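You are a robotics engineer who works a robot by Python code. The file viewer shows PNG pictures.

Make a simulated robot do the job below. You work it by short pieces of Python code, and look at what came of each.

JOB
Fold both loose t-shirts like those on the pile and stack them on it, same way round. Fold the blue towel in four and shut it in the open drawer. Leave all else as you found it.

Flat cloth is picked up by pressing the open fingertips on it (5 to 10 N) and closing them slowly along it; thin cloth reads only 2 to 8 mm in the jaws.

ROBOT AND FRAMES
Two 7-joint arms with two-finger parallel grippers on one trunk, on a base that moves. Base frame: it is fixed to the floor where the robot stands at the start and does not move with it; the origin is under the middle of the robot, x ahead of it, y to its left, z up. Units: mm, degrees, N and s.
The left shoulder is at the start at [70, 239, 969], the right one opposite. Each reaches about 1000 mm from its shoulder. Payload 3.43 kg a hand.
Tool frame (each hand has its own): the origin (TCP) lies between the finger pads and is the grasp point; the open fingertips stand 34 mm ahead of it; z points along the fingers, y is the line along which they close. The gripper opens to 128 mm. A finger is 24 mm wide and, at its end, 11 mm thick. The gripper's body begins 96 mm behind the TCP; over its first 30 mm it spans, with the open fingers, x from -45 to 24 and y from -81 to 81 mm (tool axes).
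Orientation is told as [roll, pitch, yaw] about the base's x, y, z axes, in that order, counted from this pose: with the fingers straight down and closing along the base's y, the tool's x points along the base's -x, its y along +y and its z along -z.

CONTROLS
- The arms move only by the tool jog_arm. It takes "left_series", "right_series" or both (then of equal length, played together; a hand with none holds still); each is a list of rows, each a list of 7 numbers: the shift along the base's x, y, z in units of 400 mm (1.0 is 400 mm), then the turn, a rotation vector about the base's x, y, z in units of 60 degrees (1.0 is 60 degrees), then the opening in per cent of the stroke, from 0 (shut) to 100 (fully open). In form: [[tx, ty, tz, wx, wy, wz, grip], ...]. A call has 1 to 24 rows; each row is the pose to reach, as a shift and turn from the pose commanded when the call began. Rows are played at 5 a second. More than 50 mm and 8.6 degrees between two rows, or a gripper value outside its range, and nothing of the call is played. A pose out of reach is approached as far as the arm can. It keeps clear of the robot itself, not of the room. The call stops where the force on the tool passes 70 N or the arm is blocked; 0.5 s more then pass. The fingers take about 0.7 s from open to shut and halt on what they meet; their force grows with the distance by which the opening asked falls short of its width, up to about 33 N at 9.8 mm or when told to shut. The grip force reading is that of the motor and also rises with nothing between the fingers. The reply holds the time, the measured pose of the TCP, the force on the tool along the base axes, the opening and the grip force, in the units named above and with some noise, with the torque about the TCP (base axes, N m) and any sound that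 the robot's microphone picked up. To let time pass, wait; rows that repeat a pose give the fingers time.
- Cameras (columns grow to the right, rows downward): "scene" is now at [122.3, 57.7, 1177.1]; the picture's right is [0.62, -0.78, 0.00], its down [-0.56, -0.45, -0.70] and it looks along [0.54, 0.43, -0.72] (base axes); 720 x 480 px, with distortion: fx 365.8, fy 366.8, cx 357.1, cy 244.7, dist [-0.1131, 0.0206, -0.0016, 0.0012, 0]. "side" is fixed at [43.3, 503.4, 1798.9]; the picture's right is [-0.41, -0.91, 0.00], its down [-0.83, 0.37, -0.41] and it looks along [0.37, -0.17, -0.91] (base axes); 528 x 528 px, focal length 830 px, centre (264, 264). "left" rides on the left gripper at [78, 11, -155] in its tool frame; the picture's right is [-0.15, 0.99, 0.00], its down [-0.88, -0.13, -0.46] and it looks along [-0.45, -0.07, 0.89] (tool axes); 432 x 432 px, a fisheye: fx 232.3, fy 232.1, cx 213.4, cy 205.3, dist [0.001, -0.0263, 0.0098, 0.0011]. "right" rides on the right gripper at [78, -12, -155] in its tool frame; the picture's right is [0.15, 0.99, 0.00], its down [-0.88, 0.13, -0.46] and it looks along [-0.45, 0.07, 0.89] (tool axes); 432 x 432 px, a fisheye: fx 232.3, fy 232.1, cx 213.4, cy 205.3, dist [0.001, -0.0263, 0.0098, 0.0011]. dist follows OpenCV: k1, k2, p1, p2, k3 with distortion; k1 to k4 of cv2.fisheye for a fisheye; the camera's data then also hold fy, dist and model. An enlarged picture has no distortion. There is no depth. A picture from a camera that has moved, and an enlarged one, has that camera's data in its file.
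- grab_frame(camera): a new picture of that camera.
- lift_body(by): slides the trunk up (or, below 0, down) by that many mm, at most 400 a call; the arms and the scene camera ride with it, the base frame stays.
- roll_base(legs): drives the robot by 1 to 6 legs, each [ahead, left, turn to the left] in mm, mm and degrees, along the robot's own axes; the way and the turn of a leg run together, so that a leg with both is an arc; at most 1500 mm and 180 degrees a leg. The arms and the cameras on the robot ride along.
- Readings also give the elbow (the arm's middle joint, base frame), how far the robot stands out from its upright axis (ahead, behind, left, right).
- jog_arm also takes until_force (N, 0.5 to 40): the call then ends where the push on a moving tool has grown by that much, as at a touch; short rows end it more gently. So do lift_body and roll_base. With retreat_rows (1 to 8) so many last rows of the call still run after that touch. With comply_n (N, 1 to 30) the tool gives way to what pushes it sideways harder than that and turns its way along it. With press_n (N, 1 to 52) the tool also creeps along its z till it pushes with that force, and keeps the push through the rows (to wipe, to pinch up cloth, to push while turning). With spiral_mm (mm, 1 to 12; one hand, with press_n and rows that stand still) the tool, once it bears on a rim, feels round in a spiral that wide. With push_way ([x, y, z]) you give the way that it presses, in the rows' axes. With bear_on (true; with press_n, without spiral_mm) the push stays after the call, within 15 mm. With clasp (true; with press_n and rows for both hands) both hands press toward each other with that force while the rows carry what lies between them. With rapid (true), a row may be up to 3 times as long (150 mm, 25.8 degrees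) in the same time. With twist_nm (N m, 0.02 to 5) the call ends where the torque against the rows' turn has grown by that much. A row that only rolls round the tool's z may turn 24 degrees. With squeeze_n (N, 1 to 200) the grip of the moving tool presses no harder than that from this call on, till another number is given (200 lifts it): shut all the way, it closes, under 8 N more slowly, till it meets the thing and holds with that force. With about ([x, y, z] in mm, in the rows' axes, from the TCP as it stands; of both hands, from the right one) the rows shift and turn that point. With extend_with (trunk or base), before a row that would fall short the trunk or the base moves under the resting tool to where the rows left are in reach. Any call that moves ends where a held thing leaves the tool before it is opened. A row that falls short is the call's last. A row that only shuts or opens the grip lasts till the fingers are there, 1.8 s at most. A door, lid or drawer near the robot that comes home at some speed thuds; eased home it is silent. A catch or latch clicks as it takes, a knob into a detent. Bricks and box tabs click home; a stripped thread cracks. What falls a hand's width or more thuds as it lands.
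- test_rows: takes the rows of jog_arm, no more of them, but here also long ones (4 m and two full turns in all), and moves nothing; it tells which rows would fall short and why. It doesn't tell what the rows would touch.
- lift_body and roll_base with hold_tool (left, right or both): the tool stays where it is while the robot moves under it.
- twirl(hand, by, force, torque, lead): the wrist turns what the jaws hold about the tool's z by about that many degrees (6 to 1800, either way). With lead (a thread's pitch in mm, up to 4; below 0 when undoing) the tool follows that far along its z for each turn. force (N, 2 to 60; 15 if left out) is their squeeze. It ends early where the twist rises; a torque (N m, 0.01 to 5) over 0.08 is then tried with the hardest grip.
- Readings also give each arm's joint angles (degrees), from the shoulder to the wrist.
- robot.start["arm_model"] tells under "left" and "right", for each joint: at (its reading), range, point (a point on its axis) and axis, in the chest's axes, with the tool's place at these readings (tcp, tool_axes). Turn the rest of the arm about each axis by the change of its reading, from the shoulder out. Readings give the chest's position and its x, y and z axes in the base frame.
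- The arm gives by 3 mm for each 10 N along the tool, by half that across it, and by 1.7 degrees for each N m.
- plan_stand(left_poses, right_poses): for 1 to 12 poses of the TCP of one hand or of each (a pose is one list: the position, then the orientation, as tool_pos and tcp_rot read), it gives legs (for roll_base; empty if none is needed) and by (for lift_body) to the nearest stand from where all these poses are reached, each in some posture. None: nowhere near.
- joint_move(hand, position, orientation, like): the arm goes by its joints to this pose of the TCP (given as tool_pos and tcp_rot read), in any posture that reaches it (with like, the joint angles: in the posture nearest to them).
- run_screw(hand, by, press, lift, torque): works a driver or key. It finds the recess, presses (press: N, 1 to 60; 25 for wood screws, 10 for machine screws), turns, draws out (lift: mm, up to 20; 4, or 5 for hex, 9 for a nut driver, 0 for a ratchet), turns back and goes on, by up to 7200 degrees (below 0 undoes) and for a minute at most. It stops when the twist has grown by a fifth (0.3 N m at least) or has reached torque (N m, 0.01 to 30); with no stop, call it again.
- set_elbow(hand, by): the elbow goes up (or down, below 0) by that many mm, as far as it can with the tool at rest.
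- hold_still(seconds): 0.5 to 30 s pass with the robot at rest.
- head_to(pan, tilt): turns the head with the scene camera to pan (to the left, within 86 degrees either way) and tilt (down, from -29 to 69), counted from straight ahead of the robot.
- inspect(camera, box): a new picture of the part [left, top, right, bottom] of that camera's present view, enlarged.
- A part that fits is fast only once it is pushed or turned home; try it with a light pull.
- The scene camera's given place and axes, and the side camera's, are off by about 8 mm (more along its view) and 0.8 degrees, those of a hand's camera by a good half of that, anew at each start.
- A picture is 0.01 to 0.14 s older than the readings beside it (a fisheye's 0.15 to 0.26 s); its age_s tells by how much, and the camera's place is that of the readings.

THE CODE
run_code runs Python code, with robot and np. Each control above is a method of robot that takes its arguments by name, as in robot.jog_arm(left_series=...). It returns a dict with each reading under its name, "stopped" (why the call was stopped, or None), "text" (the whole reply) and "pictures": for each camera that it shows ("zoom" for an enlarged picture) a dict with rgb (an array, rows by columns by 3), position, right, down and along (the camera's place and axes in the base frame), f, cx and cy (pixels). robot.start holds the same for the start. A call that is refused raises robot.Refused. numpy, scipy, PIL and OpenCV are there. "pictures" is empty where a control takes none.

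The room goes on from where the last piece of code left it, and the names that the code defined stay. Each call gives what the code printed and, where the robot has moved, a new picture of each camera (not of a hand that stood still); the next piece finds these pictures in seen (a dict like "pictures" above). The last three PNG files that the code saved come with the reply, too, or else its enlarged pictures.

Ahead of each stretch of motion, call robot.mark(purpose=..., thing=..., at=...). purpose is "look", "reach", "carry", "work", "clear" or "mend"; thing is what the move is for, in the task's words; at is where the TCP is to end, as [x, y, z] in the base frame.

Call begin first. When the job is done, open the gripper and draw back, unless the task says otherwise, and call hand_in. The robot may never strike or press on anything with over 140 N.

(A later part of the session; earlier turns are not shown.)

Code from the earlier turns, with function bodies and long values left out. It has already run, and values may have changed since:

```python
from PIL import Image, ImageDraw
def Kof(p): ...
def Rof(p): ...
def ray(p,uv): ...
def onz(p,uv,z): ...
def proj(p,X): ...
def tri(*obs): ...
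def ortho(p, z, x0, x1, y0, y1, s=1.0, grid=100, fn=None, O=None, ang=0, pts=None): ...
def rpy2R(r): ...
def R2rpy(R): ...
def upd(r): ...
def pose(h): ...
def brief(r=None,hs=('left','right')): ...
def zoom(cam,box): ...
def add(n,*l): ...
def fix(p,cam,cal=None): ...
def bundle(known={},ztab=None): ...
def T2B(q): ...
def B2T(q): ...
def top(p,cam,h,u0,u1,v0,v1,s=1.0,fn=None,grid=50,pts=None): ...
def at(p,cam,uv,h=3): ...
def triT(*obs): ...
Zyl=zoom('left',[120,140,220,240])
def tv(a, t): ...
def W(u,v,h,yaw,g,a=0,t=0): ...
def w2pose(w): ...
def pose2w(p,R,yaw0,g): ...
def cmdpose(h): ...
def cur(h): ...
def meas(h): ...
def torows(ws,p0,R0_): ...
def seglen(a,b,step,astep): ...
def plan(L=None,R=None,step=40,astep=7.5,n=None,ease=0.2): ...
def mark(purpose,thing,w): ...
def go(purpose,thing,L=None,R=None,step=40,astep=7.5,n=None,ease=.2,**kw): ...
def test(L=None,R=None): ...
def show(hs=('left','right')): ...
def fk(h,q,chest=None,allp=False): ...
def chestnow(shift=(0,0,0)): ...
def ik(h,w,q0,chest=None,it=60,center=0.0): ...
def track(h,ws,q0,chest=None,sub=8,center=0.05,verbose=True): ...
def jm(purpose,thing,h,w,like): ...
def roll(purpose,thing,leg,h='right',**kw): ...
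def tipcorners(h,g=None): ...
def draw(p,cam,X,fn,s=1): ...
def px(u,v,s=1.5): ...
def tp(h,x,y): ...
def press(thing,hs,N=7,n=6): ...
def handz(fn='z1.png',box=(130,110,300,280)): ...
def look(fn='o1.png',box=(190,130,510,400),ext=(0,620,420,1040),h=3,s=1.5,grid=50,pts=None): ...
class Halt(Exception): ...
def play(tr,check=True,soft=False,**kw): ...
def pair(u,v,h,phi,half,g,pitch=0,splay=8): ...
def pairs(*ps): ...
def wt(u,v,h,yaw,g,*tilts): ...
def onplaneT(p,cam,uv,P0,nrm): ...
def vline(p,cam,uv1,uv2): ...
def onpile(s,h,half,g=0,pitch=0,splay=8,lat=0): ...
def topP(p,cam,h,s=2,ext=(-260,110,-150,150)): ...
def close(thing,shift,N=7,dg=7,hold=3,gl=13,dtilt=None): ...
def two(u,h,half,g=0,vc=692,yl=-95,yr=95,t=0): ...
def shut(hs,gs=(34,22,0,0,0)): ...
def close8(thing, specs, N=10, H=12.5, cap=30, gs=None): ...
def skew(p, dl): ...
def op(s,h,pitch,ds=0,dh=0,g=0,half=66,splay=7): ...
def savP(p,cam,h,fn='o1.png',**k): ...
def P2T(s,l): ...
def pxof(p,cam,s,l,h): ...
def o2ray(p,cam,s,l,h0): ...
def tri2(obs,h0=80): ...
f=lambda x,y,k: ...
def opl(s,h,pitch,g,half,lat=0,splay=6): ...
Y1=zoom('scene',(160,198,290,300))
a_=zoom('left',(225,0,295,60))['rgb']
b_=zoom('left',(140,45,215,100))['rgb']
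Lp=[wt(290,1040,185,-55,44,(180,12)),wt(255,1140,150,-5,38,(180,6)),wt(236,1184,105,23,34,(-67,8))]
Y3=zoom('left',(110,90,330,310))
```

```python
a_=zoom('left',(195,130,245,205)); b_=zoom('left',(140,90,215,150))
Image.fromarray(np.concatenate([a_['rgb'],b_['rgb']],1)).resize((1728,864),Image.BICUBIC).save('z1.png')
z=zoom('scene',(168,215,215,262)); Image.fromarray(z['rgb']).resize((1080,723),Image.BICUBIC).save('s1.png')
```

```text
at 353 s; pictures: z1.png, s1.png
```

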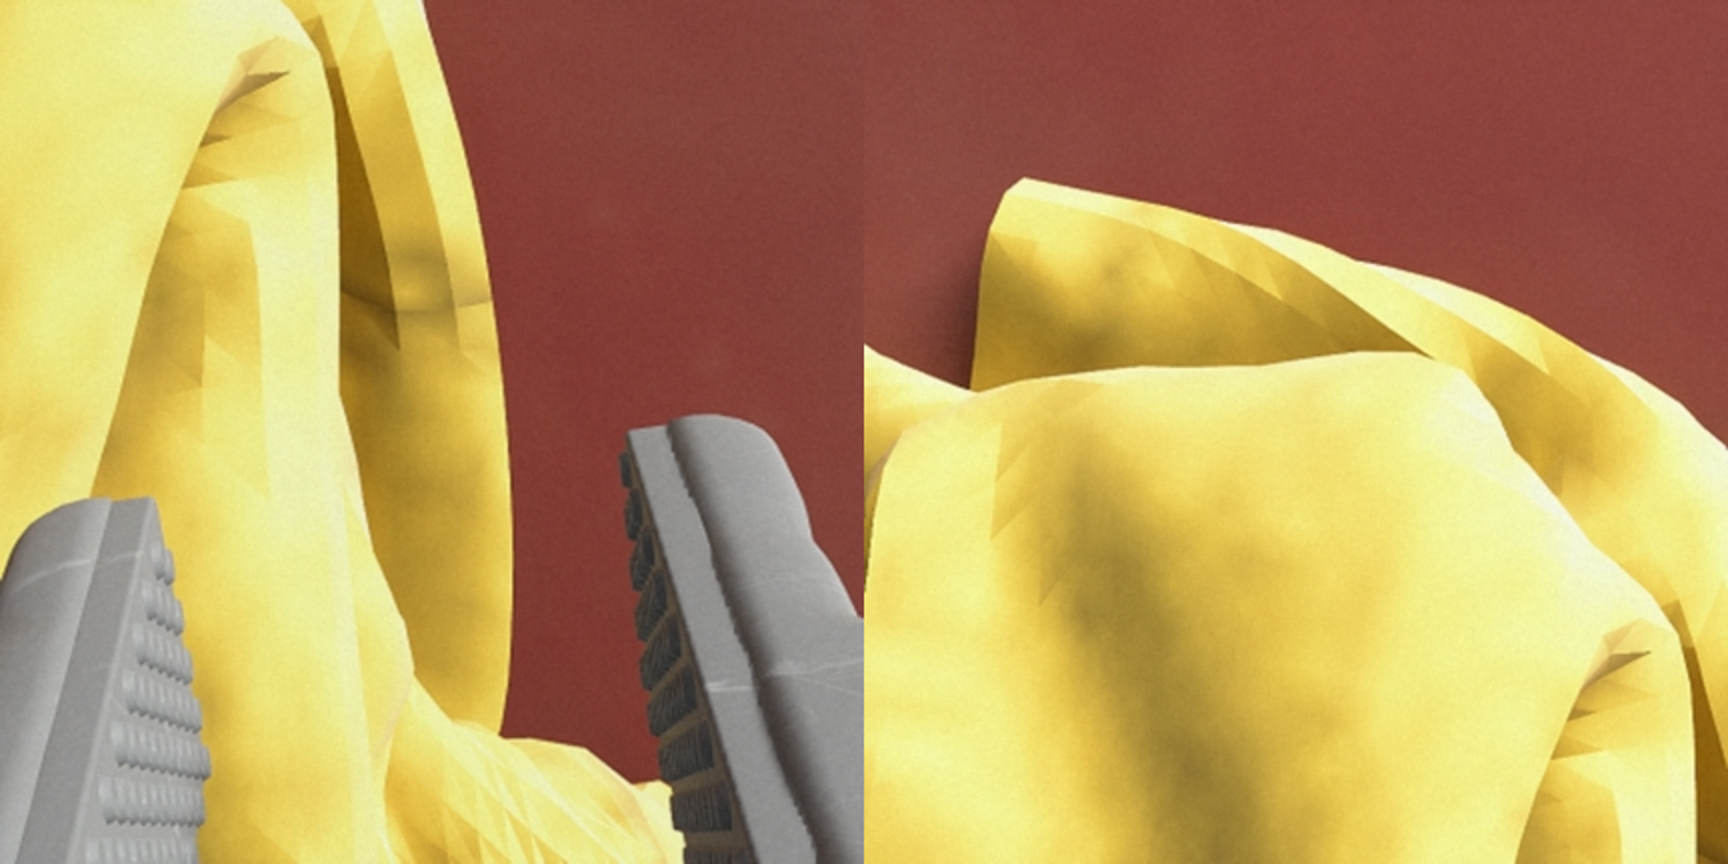

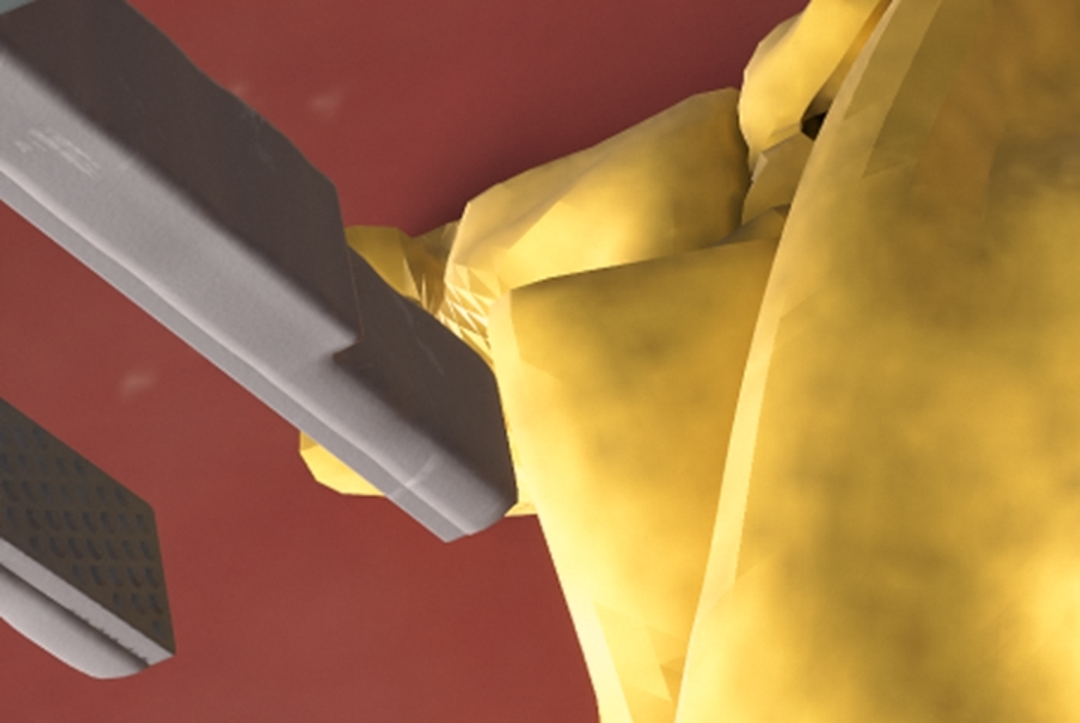

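```python
Lp=[wt(232,1196,50,23,32,(-67,14)),wt(238,1182,20,23,32,(-67,11)),wt(239,1180,7,23,32,(-67,3))]
go('reach','yellow t-shirt',L=Lp,step=18)
press('yellow t-shirt',['left'],N=7,n=5)
show()
a_=zoom('left',(150,110,280,240)); Image.fromarray(a_['rgb']).resize((864,864),Image.BICUBIC).save('z1.png')
z=zoom('scene',(150,198,280,300)); Image.fromarray(z['rgb']).resize((1440,964),Image.BICUBIC).save('s1.png')
```

```text
left [ 238.5 1178.8    3.4   22.8   -2.8   -1.3   32. ] F [-0.9  1.4  4.2] gf 0.0 q [  74   60 -116  112   65  -55   84] elb [  66. 1419.  461.]
right [262.5 697.9 189.7  81.8   7.6  10.7  50. ] F [-0.2 -1.2  0.1] gf 0.1 q [  87   38 -101  115   95  -74   -6] elb [209. 345. 516.]
t 356.4 chest [-218.3  820.9  543.4]
at 356 s; pictures: scene, left, side, z1.png, s1.png
```

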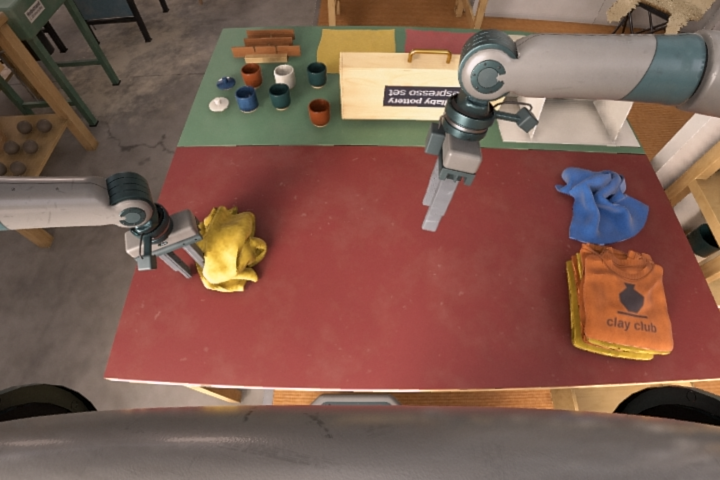

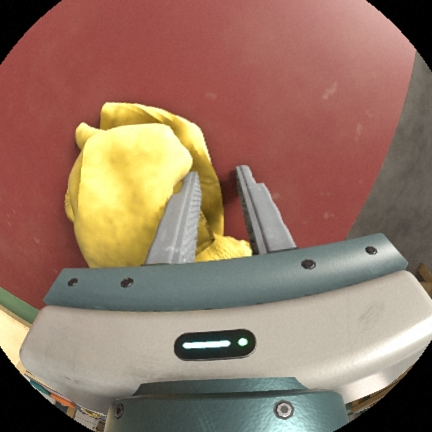

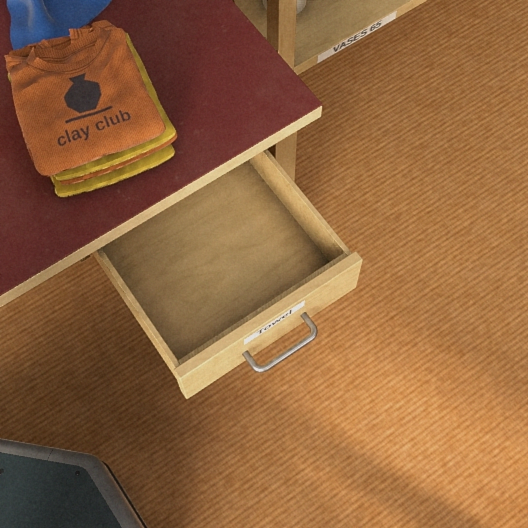

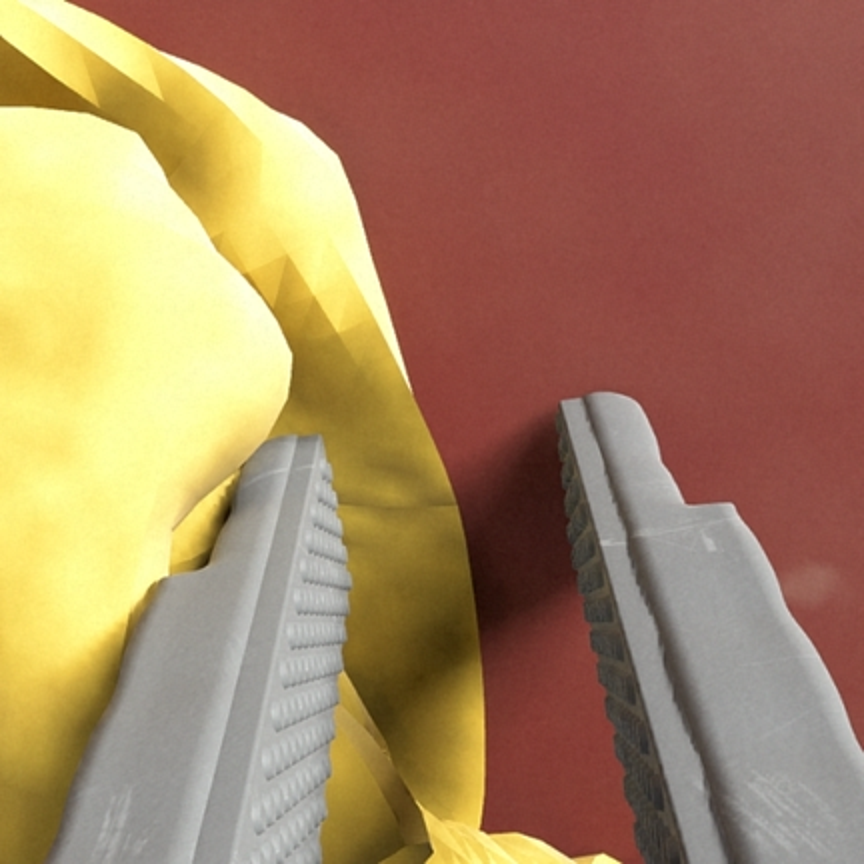

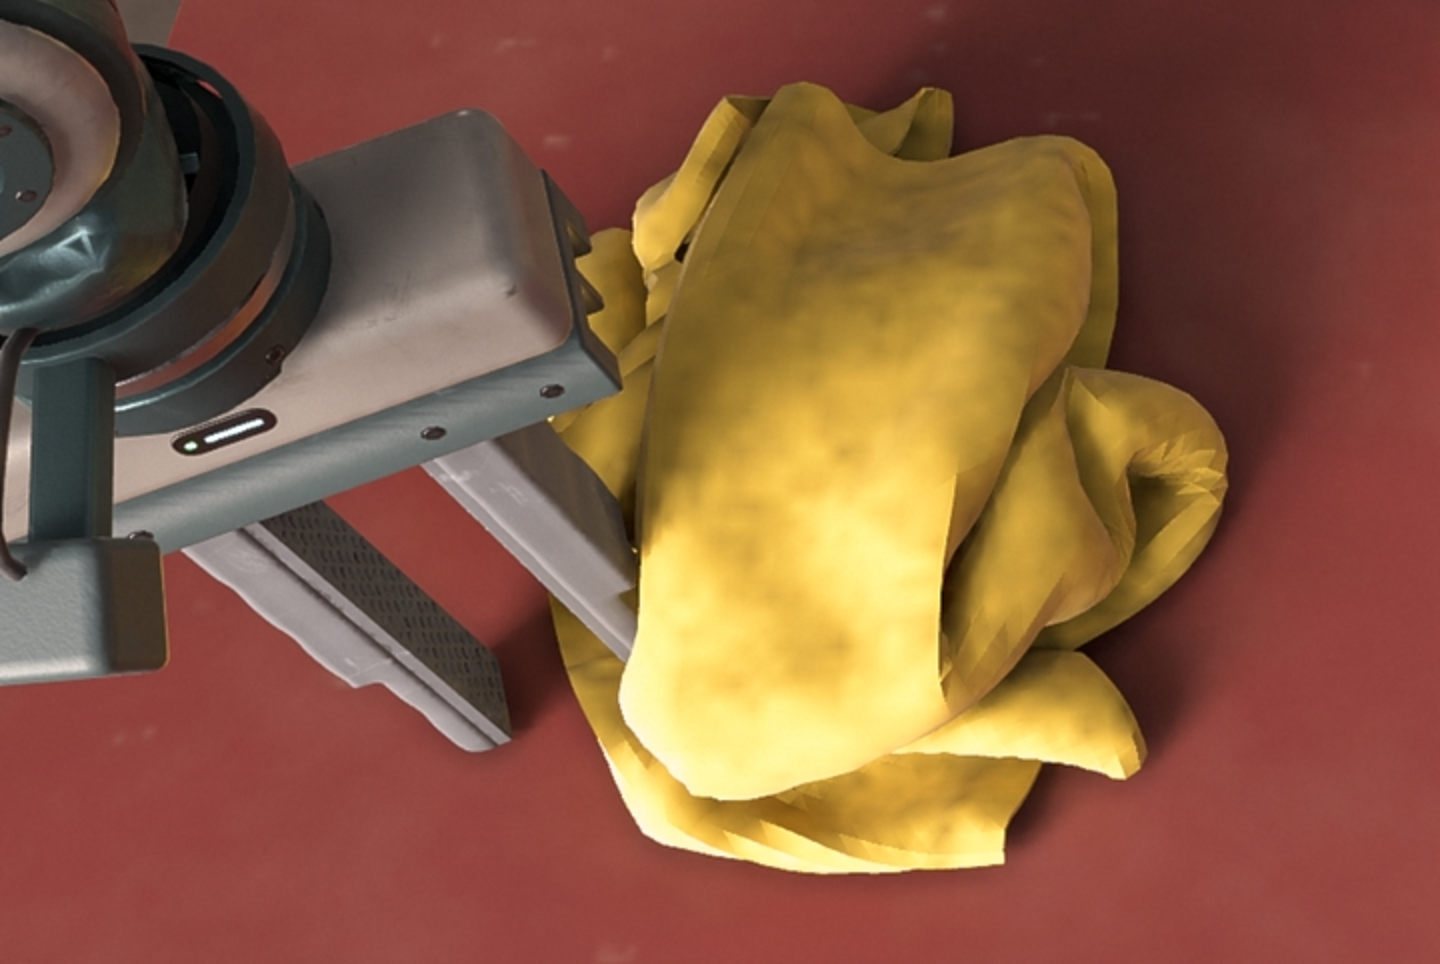

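```python
close('yellow t-shirt',{'left':(0.39*11,-0.92*11)},N=6,hold=1)
show()
Lp=[wt(244,1168,70,23,0,(-67,2)),wt(290,1100,260,-20,0,(180,6)),wt(335,1010,450,-70,0,(180,10)),wt(350,975,560,-90,0,(180,10))]
test(np.array(Lp))
```

```text
left [ 242.7 1169.7    2.6   22.7   -2.6   -1.2    2.2] F [-0.8  2.4  4.9] gf 32.4 q [  74   59 -115  112   65  -56   84] elb [  75. 1413.  458.]
right [262.6 697.9 189.7  81.8   7.6  10.7  50. ] F [-0.4 -0.9  0. ] gf 0.0 q [  87   38 -101  115   95  -74   -6] elb [209. 345. 516.]
t 357.7 chest [-218.2  820.9  543.4]
TEST: every row is in reach
at 358 s; pictures: scene, left, side
```

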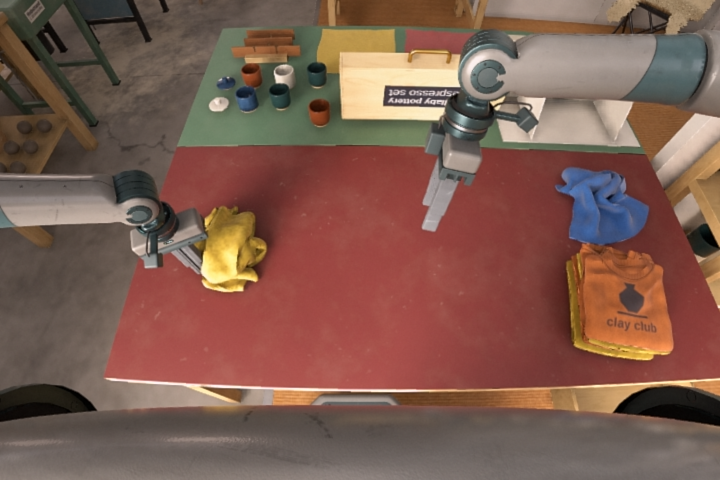

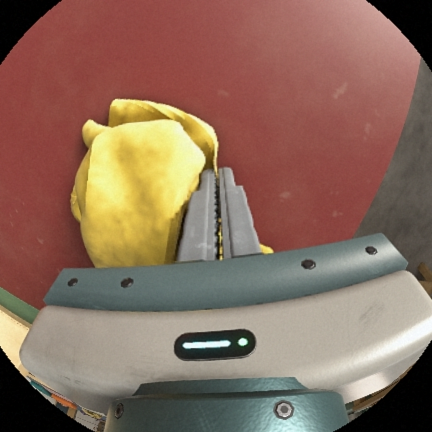

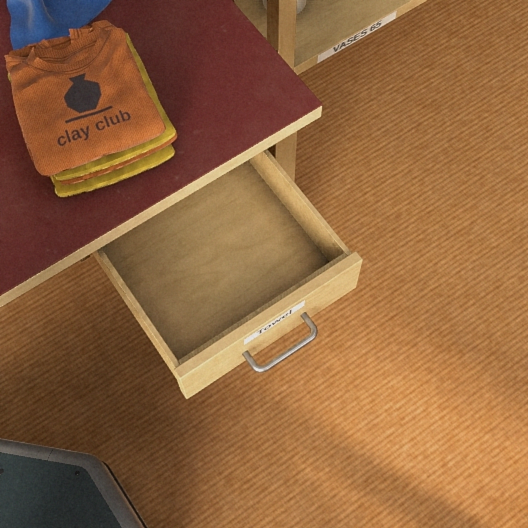

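```python
go('work','yellow t-shirt',L=Lp,step=40,astep=7.5)
mark('look','yellow t-shirt',cur('left'))
upd(robot.head_to(pan=0,tilt=45))
show()
```

```text
left [351.2 974.8 559.3 -89.6   0.2  10.    2.2] F [-0.2  0.1 -0.4] gf 33.2 q [ 122   27  -98   82  126 -106  -32] elb [ 181. 1228.  747.]
right [262.7 697.  189.5  81.8   7.6  10.8  50. ] F [-0.6 -1.   0.3] gf 0.1 q [  87   38 -101  115   95  -74   -6] elb [209. 345. 516.]
t 365.0 chest [-216.9  819.8  543.3]
at 365 s; pictures: scene, left, side
```

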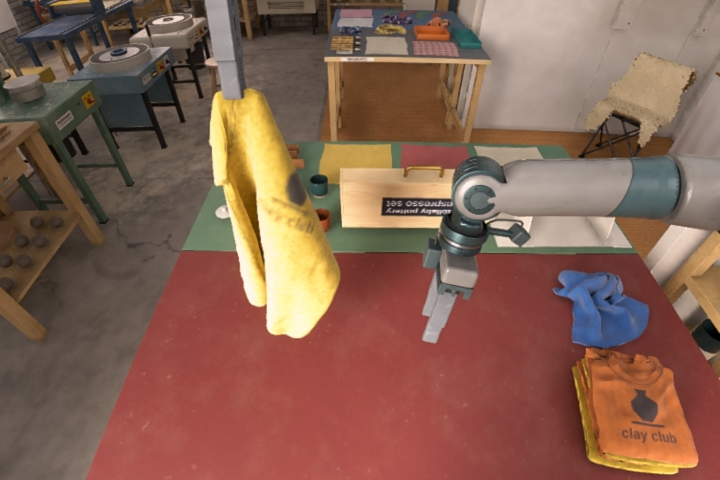

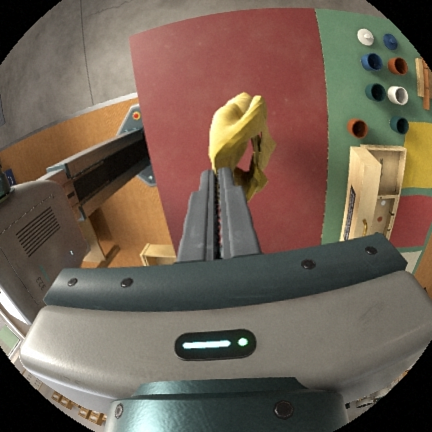

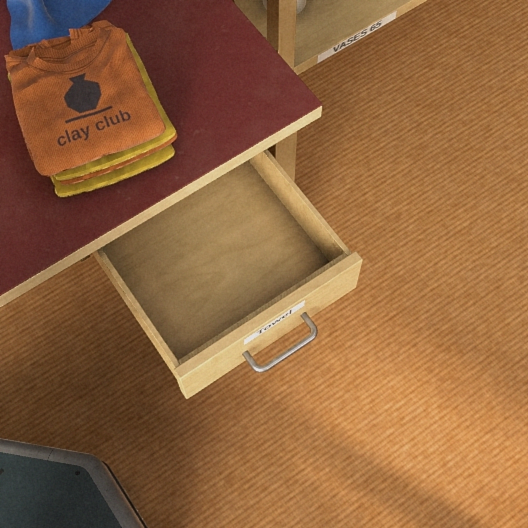

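```python
H1=zoom('scene',(150,80,400,345)); Image.fromarray(H1['rgb']).resize((1440,964),Image.BICUBIC).save('s1.png')
H2=zoom('left',(185,85,305,205)); Image.fromarray(H2['rgb']).resize((1000,1000),Image.BICUBIC).save('z1.png')
H3=robot.grab_frame(camera='right')['pictures']['right']; Image.fromarray(H3['rgb']).resize((864,864),Image.BICUBIC).save('z2.png')
```

```text
at 366 s; pictures: s1.png, z1.png, z2.png
```

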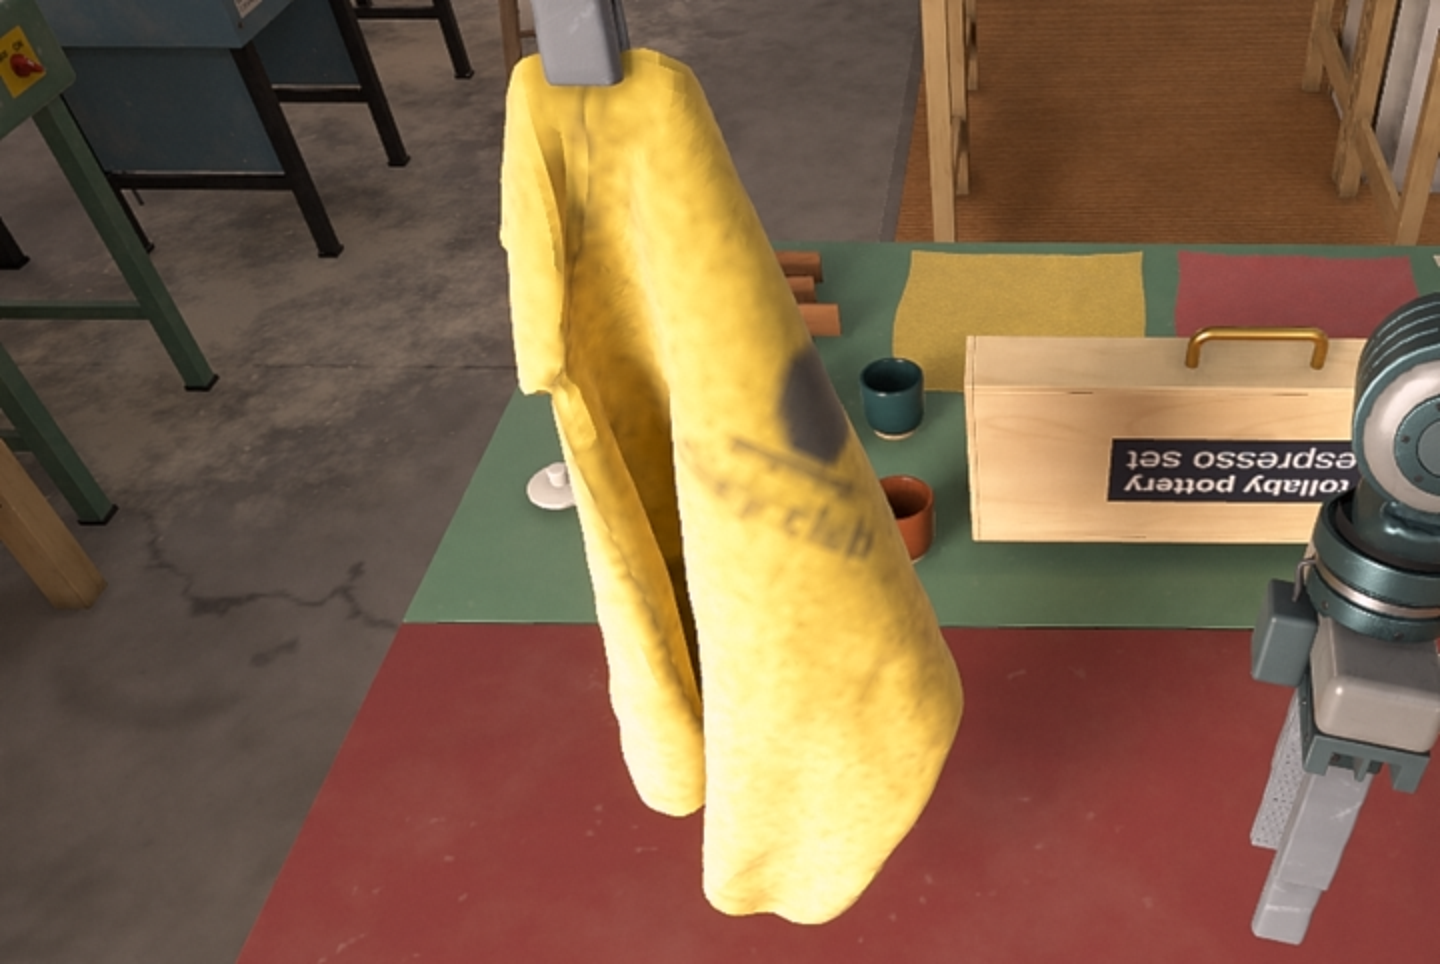

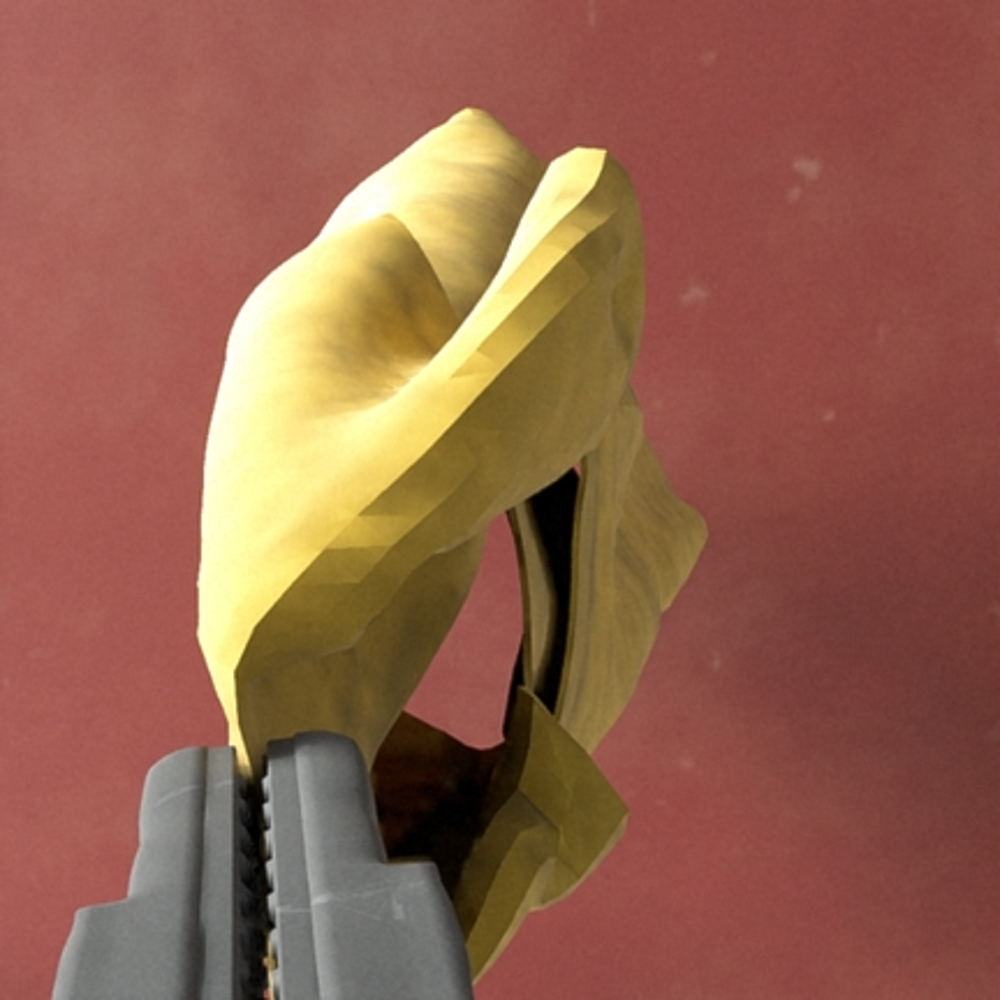

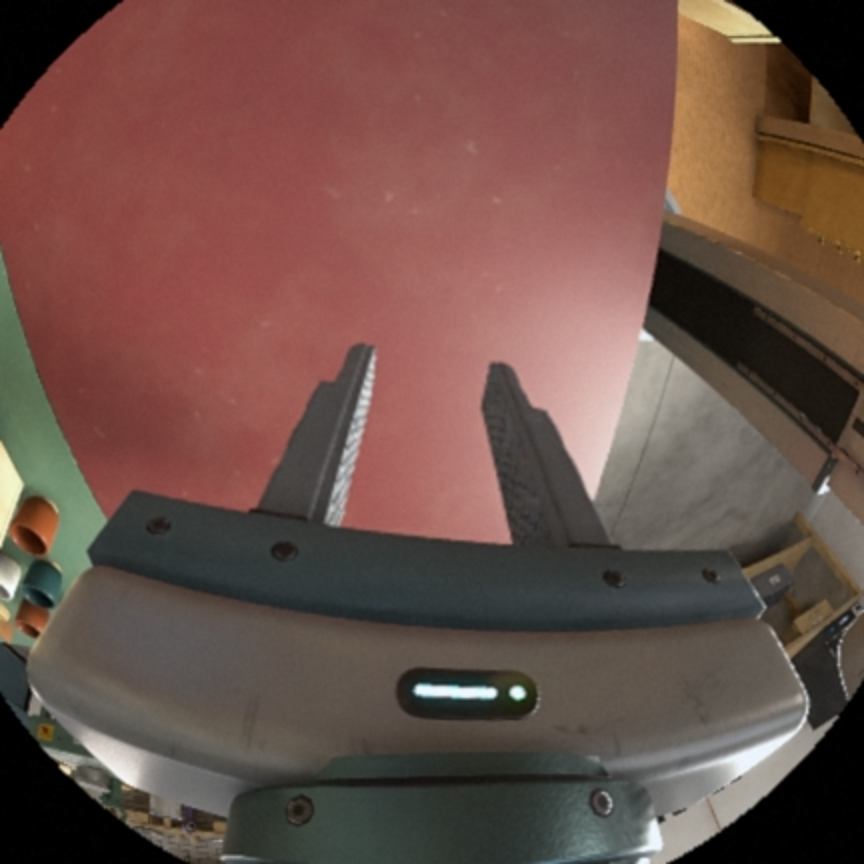

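```python
Lp=[wt(310,955,560,-155,0,(180,10)),wt(265,935,560,-215,0,(180,12))]
Rp=[wt(320,735,260,110,50,(110,32),(180,5)),wt(365,770,330,138,50,(138,55))]
test(np.array(Lp),np.array(Rp))
```

```text
TEST: every row is in reach
at 366 s; pictures: scene, side
```

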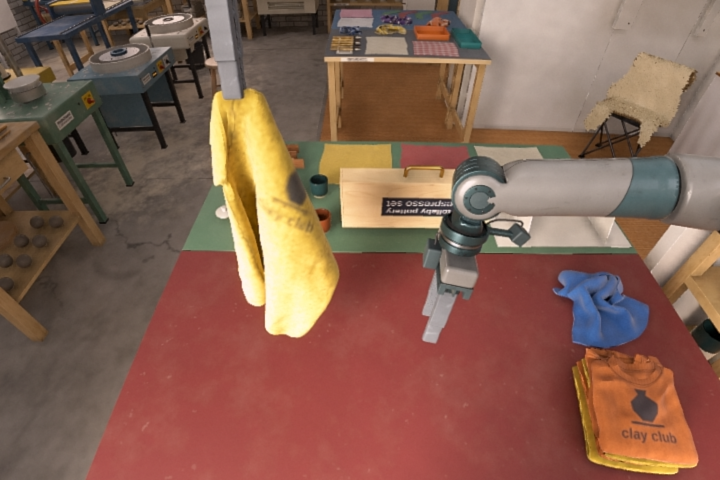

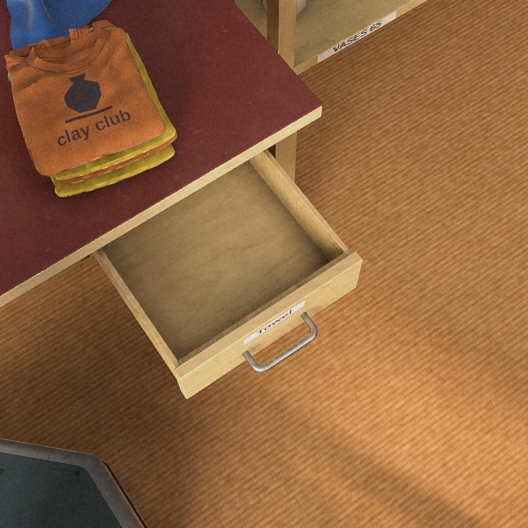

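```python
go('reach','yellow t-shirt',L=Lp,R=Rp,step=40,astep=7.5)
show()
H1=zoom('scene',(150,90,450,400)); Image.fromarray(H1['rgb']).resize((1440,964),Image.BICUBIC).save('s1.png')
H3=zoom('right',(110,40,330,260)); Image.fromarray(H3['rgb']).resize((1000,1000),Image.BICUBIC).save('z2.png')
H2=zoom('left',(185,85,315,215)); Image.fromarray(H2['rgb']).resize((800,800),Image.BICUBIC).save('z1.png')
```

```text
left [ 265.8  934.6  559.  -214.6   -0.2   12.3    2.2] F [-0.2 -0.3 -1. ] gf 32.8 q [ 118   28  -86   96  129 -107 -139] elb [ 189. 1235.  727.]
right [365.  770.2 330.1 138.1  37.1  40.8  50. ] F [-2.7 -3.6 -0.2] gf 0.0 q [ 79  26 -78  67 133 -98 -92] elb [246. 429. 472.]
t 370.4 chest [-216.4  820.   543.7]
at 371 s; pictures: scene, right, left, side, s1.png, z2.png, z1.png
```

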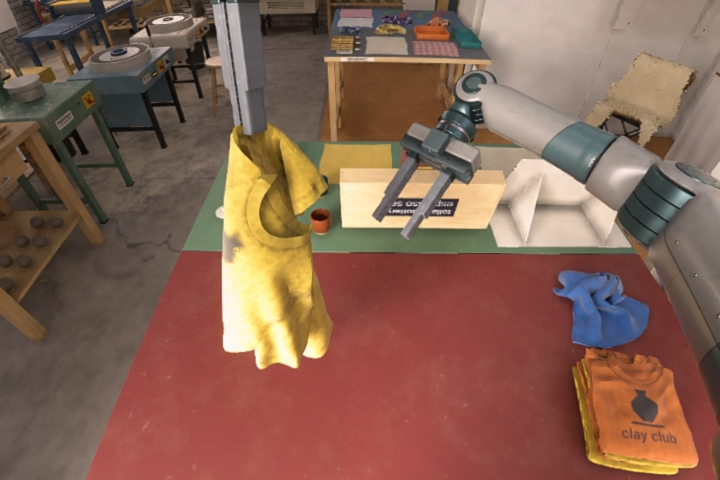

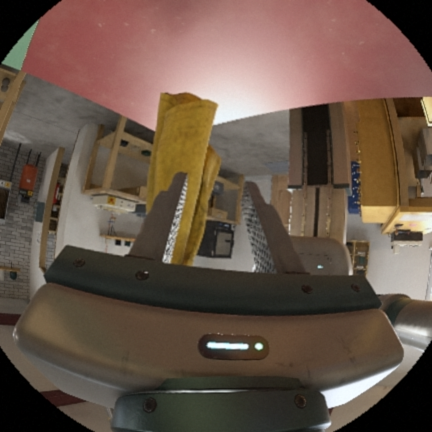

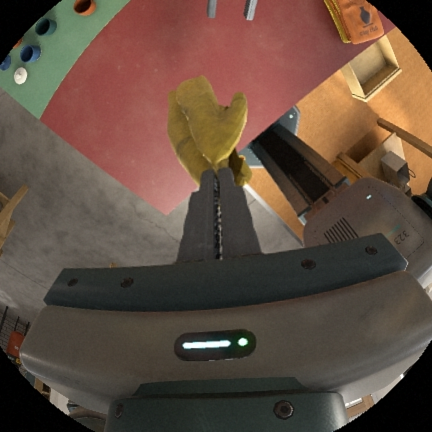

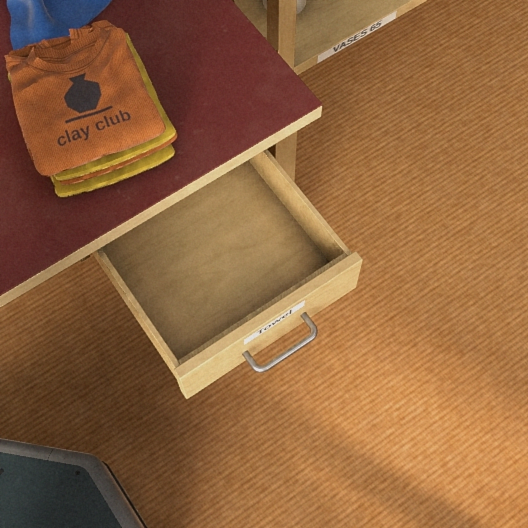

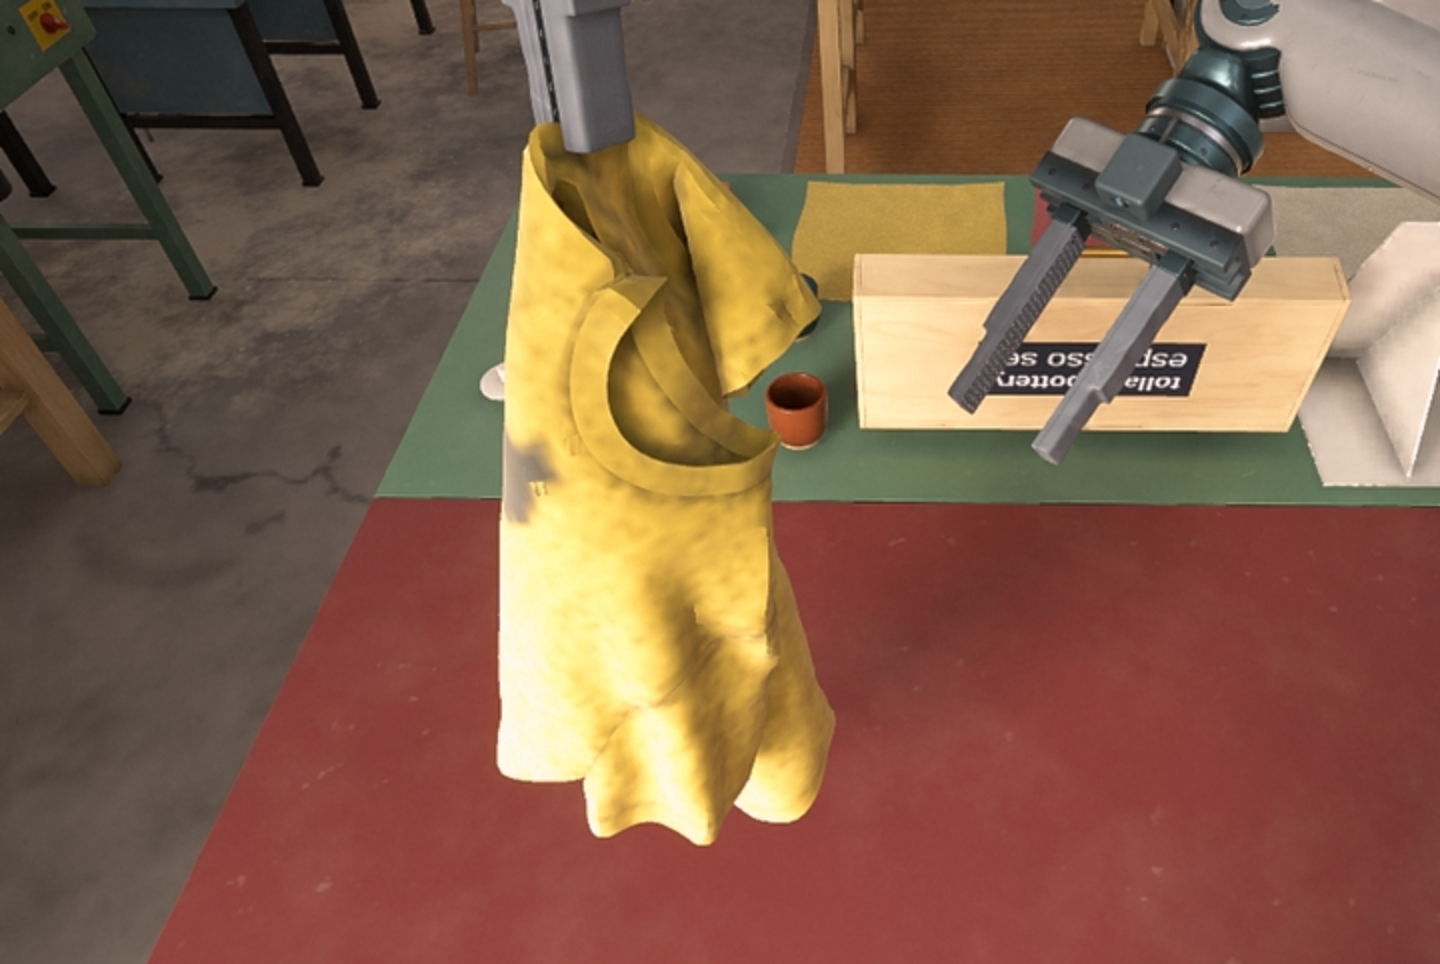

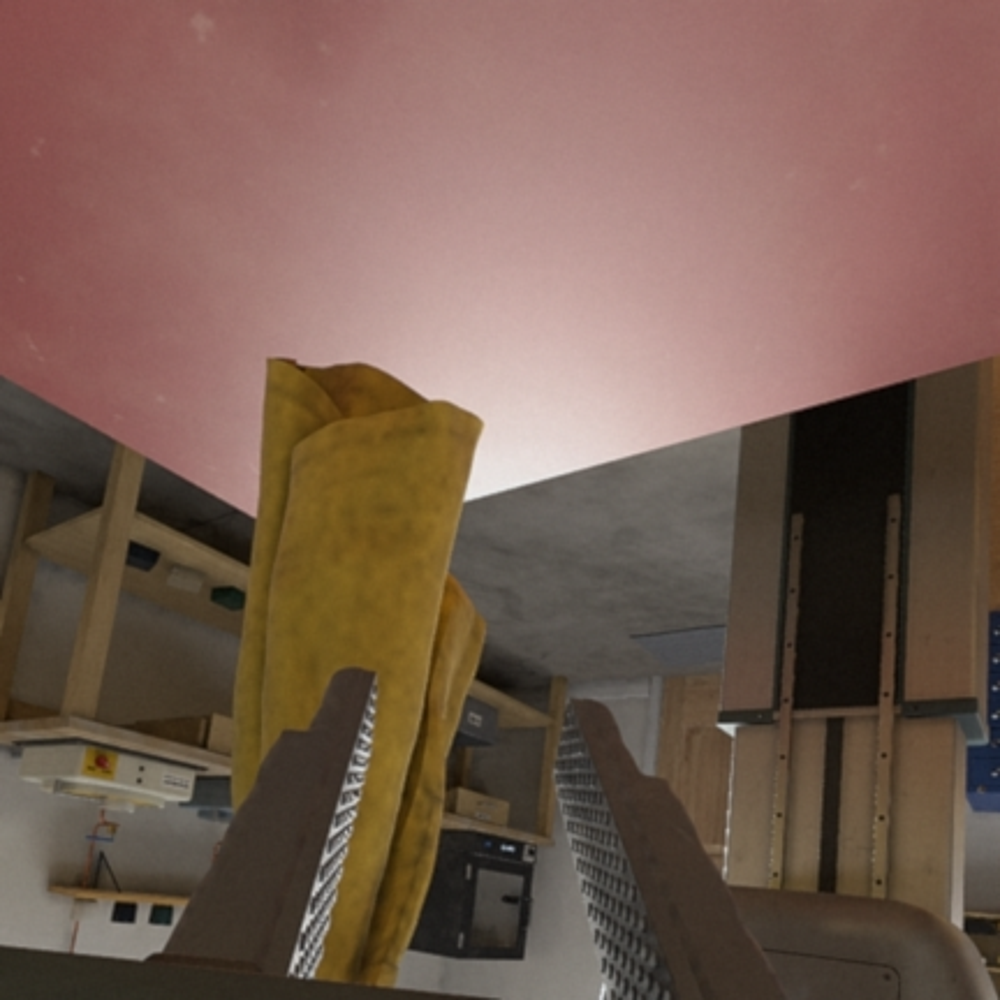

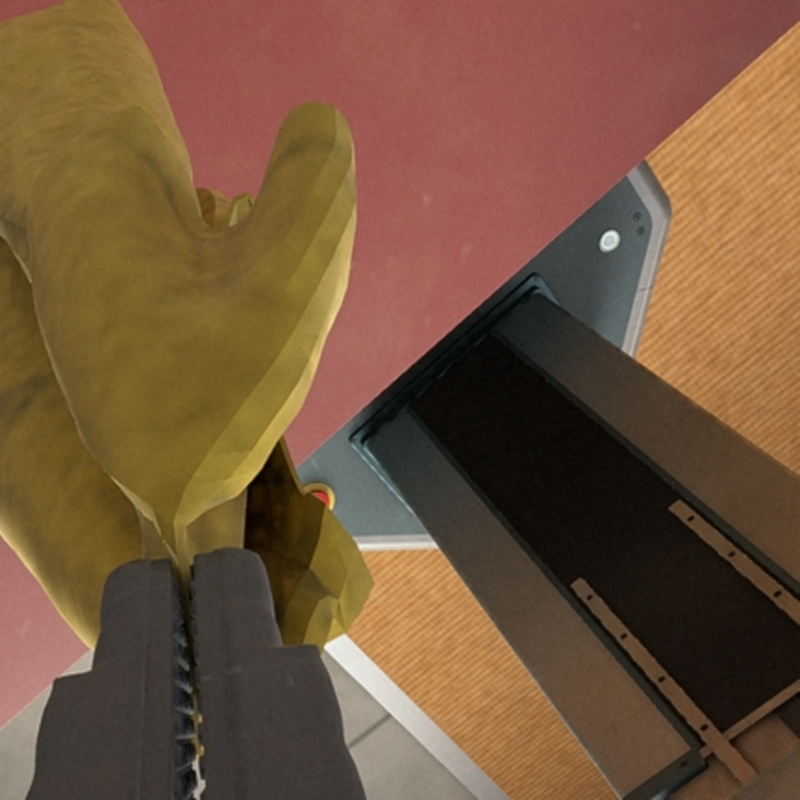

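```python
H1=zoom('scene',(270,215,345,345)); Image.fromarray(H1['rgb']).resize((1440,964),Image.BICUBIC).save('s1.png')
H3=zoom('right',(155,160,265,270)); im=np.clip(H3['rgb'].astype(float)*1.6,0,255).astype(np.uint8); Image.fromarray(im).resize((1080,1080),Image.BICUBIC).save('z2.png')
print(B2T(np.array(fix(H1,'scene')['position'])),B2T(np.array(fix(H3,'right')['position'])))
```

```text
[-78.4 820.1 745.9] [523.9 646.5 373.9]
at 371 s; pictures: s1.png, z2.png
```

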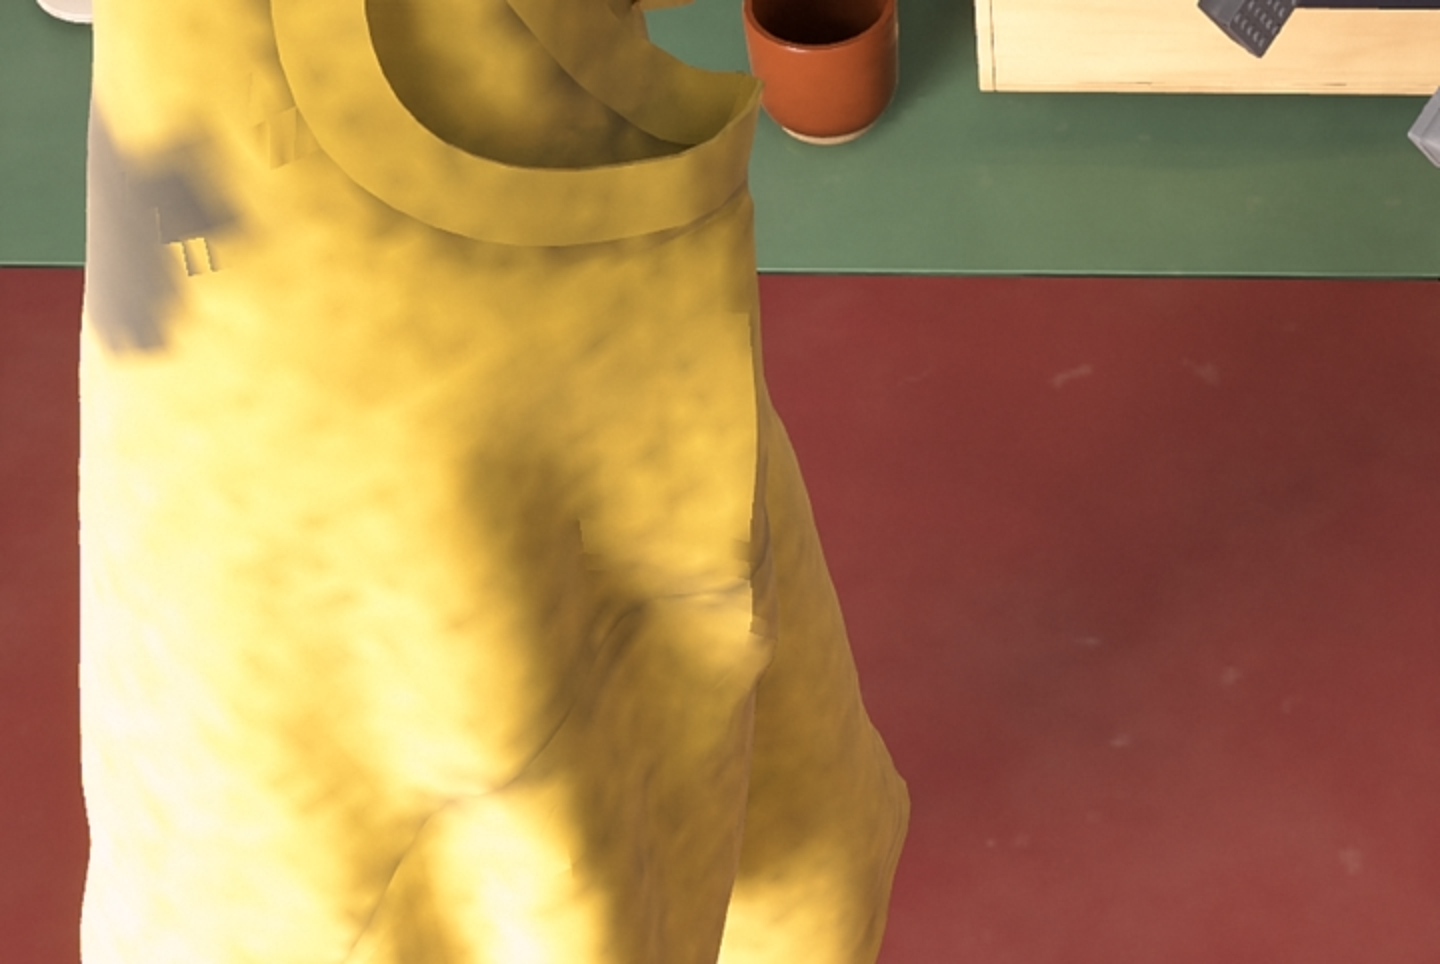

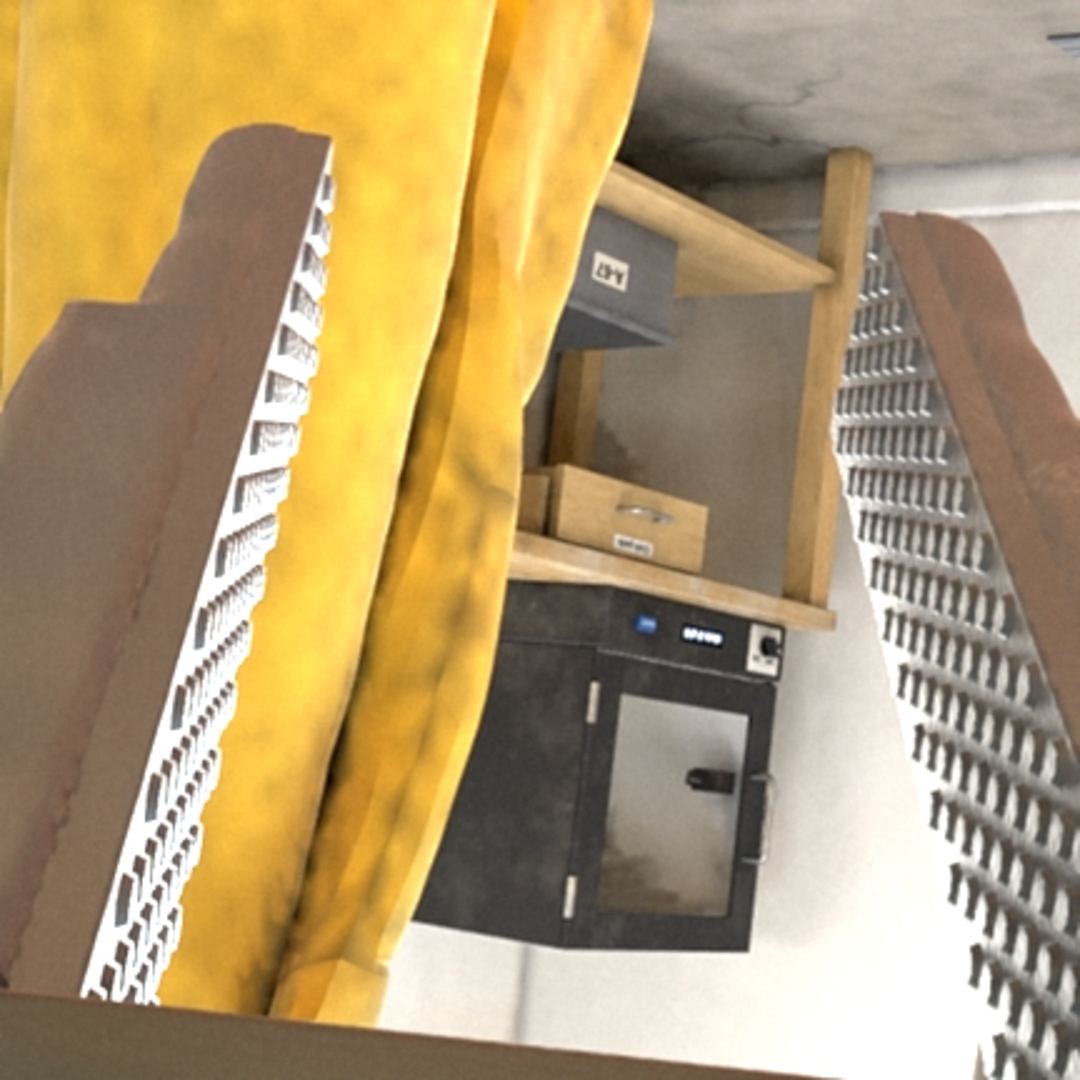

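```python
print(triT((H1,'scene',(384,278)),(H3,'right',(194,194))))
print(triT((H1,'scene',(374,96)),(H3,'right',(140,384))))
print('flap outer corner',triT((H1,'scene',(375,292)),(H3,'right',(205,197))))
# ray of the lobe's silhouette at the seam height
print('lobe edge',triT((H1,'scene',(392,215)),(H3,'right',(160,190))))
for uv in [(160,192),(194,194),(207,197)]:
    print(uv,[onplaneT(H3,'right',uv,(0,v_,0),(0,1,0)).round(0) for v_ in (860,880,900)])
```

```text
(array([237.7, 886.9, 326.5]), [0.6, 0.6])
(array([257.9, 885.4, 407. ]), [0.7, 0.7])
flap outer corner (array([229.6, 888.6, 326.9]), [0.6, 0.6])
lobe edge (array([264.5, 884.7, 330.4]), [1.3, 1.3])
(160, 192) [array([290., 860., 335.]), array([268., 880., 331.]), array([246., 900., 328.])]
(194, 194) [array([270., 860., 332.]), array([247., 880., 328.]), array([223., 900., 324.])]
(207, 197) [array([262., 860., 332.]), array([238., 880., 328.]), array([213., 900., 324.])]
at 371 s; pictures: none, as the robot has not moved
```

```python
Rp=[wt(290,795,345,118,44,(118,62)),wt(243,840,346,102,40,(102,66))]
go('reach','yellow t-shirt',R=Rp,step=35,astep=7)
show()
H1=zoom('scene',(270,215,365,345)); Image.fromarray(H1['rgb']).resize((1440,964),Image.BICUBIC).save('s1.png')
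H3=zoom('right',(150,130,280,260)); im=np.clip(H3['rgb'].astype(float)*1.4,0,255).astype(np.uint8); Image.fromarray(im).resize((1080,1080),Image.BICUBIC).save('z2.png')
print(B2T(np.array(fix(H3,'right')['position'])))
```

```text
left [ 266.3  934.8  558.9 -214.6   -0.2   11.8    2.2] F [-0.2 -0.2 -0.8] gf 33.2 q [ 118   28  -86   96  129 -107 -139] elb [ 189. 1236.  727.]
right [243.3 840.  346.  102.1  64.6  13.8  41. ] F [-3.8 -3.7  1.2] gf 0.2 q [ 72  48 -81 120 124 -40 -53] elb [152. 290. 447.]
t 373.9 chest [-217.2  819.6  544. ]
[300.3 642.1 350.5]
at 374 s; pictures: scene, right, side, s1.png, z2.png
```

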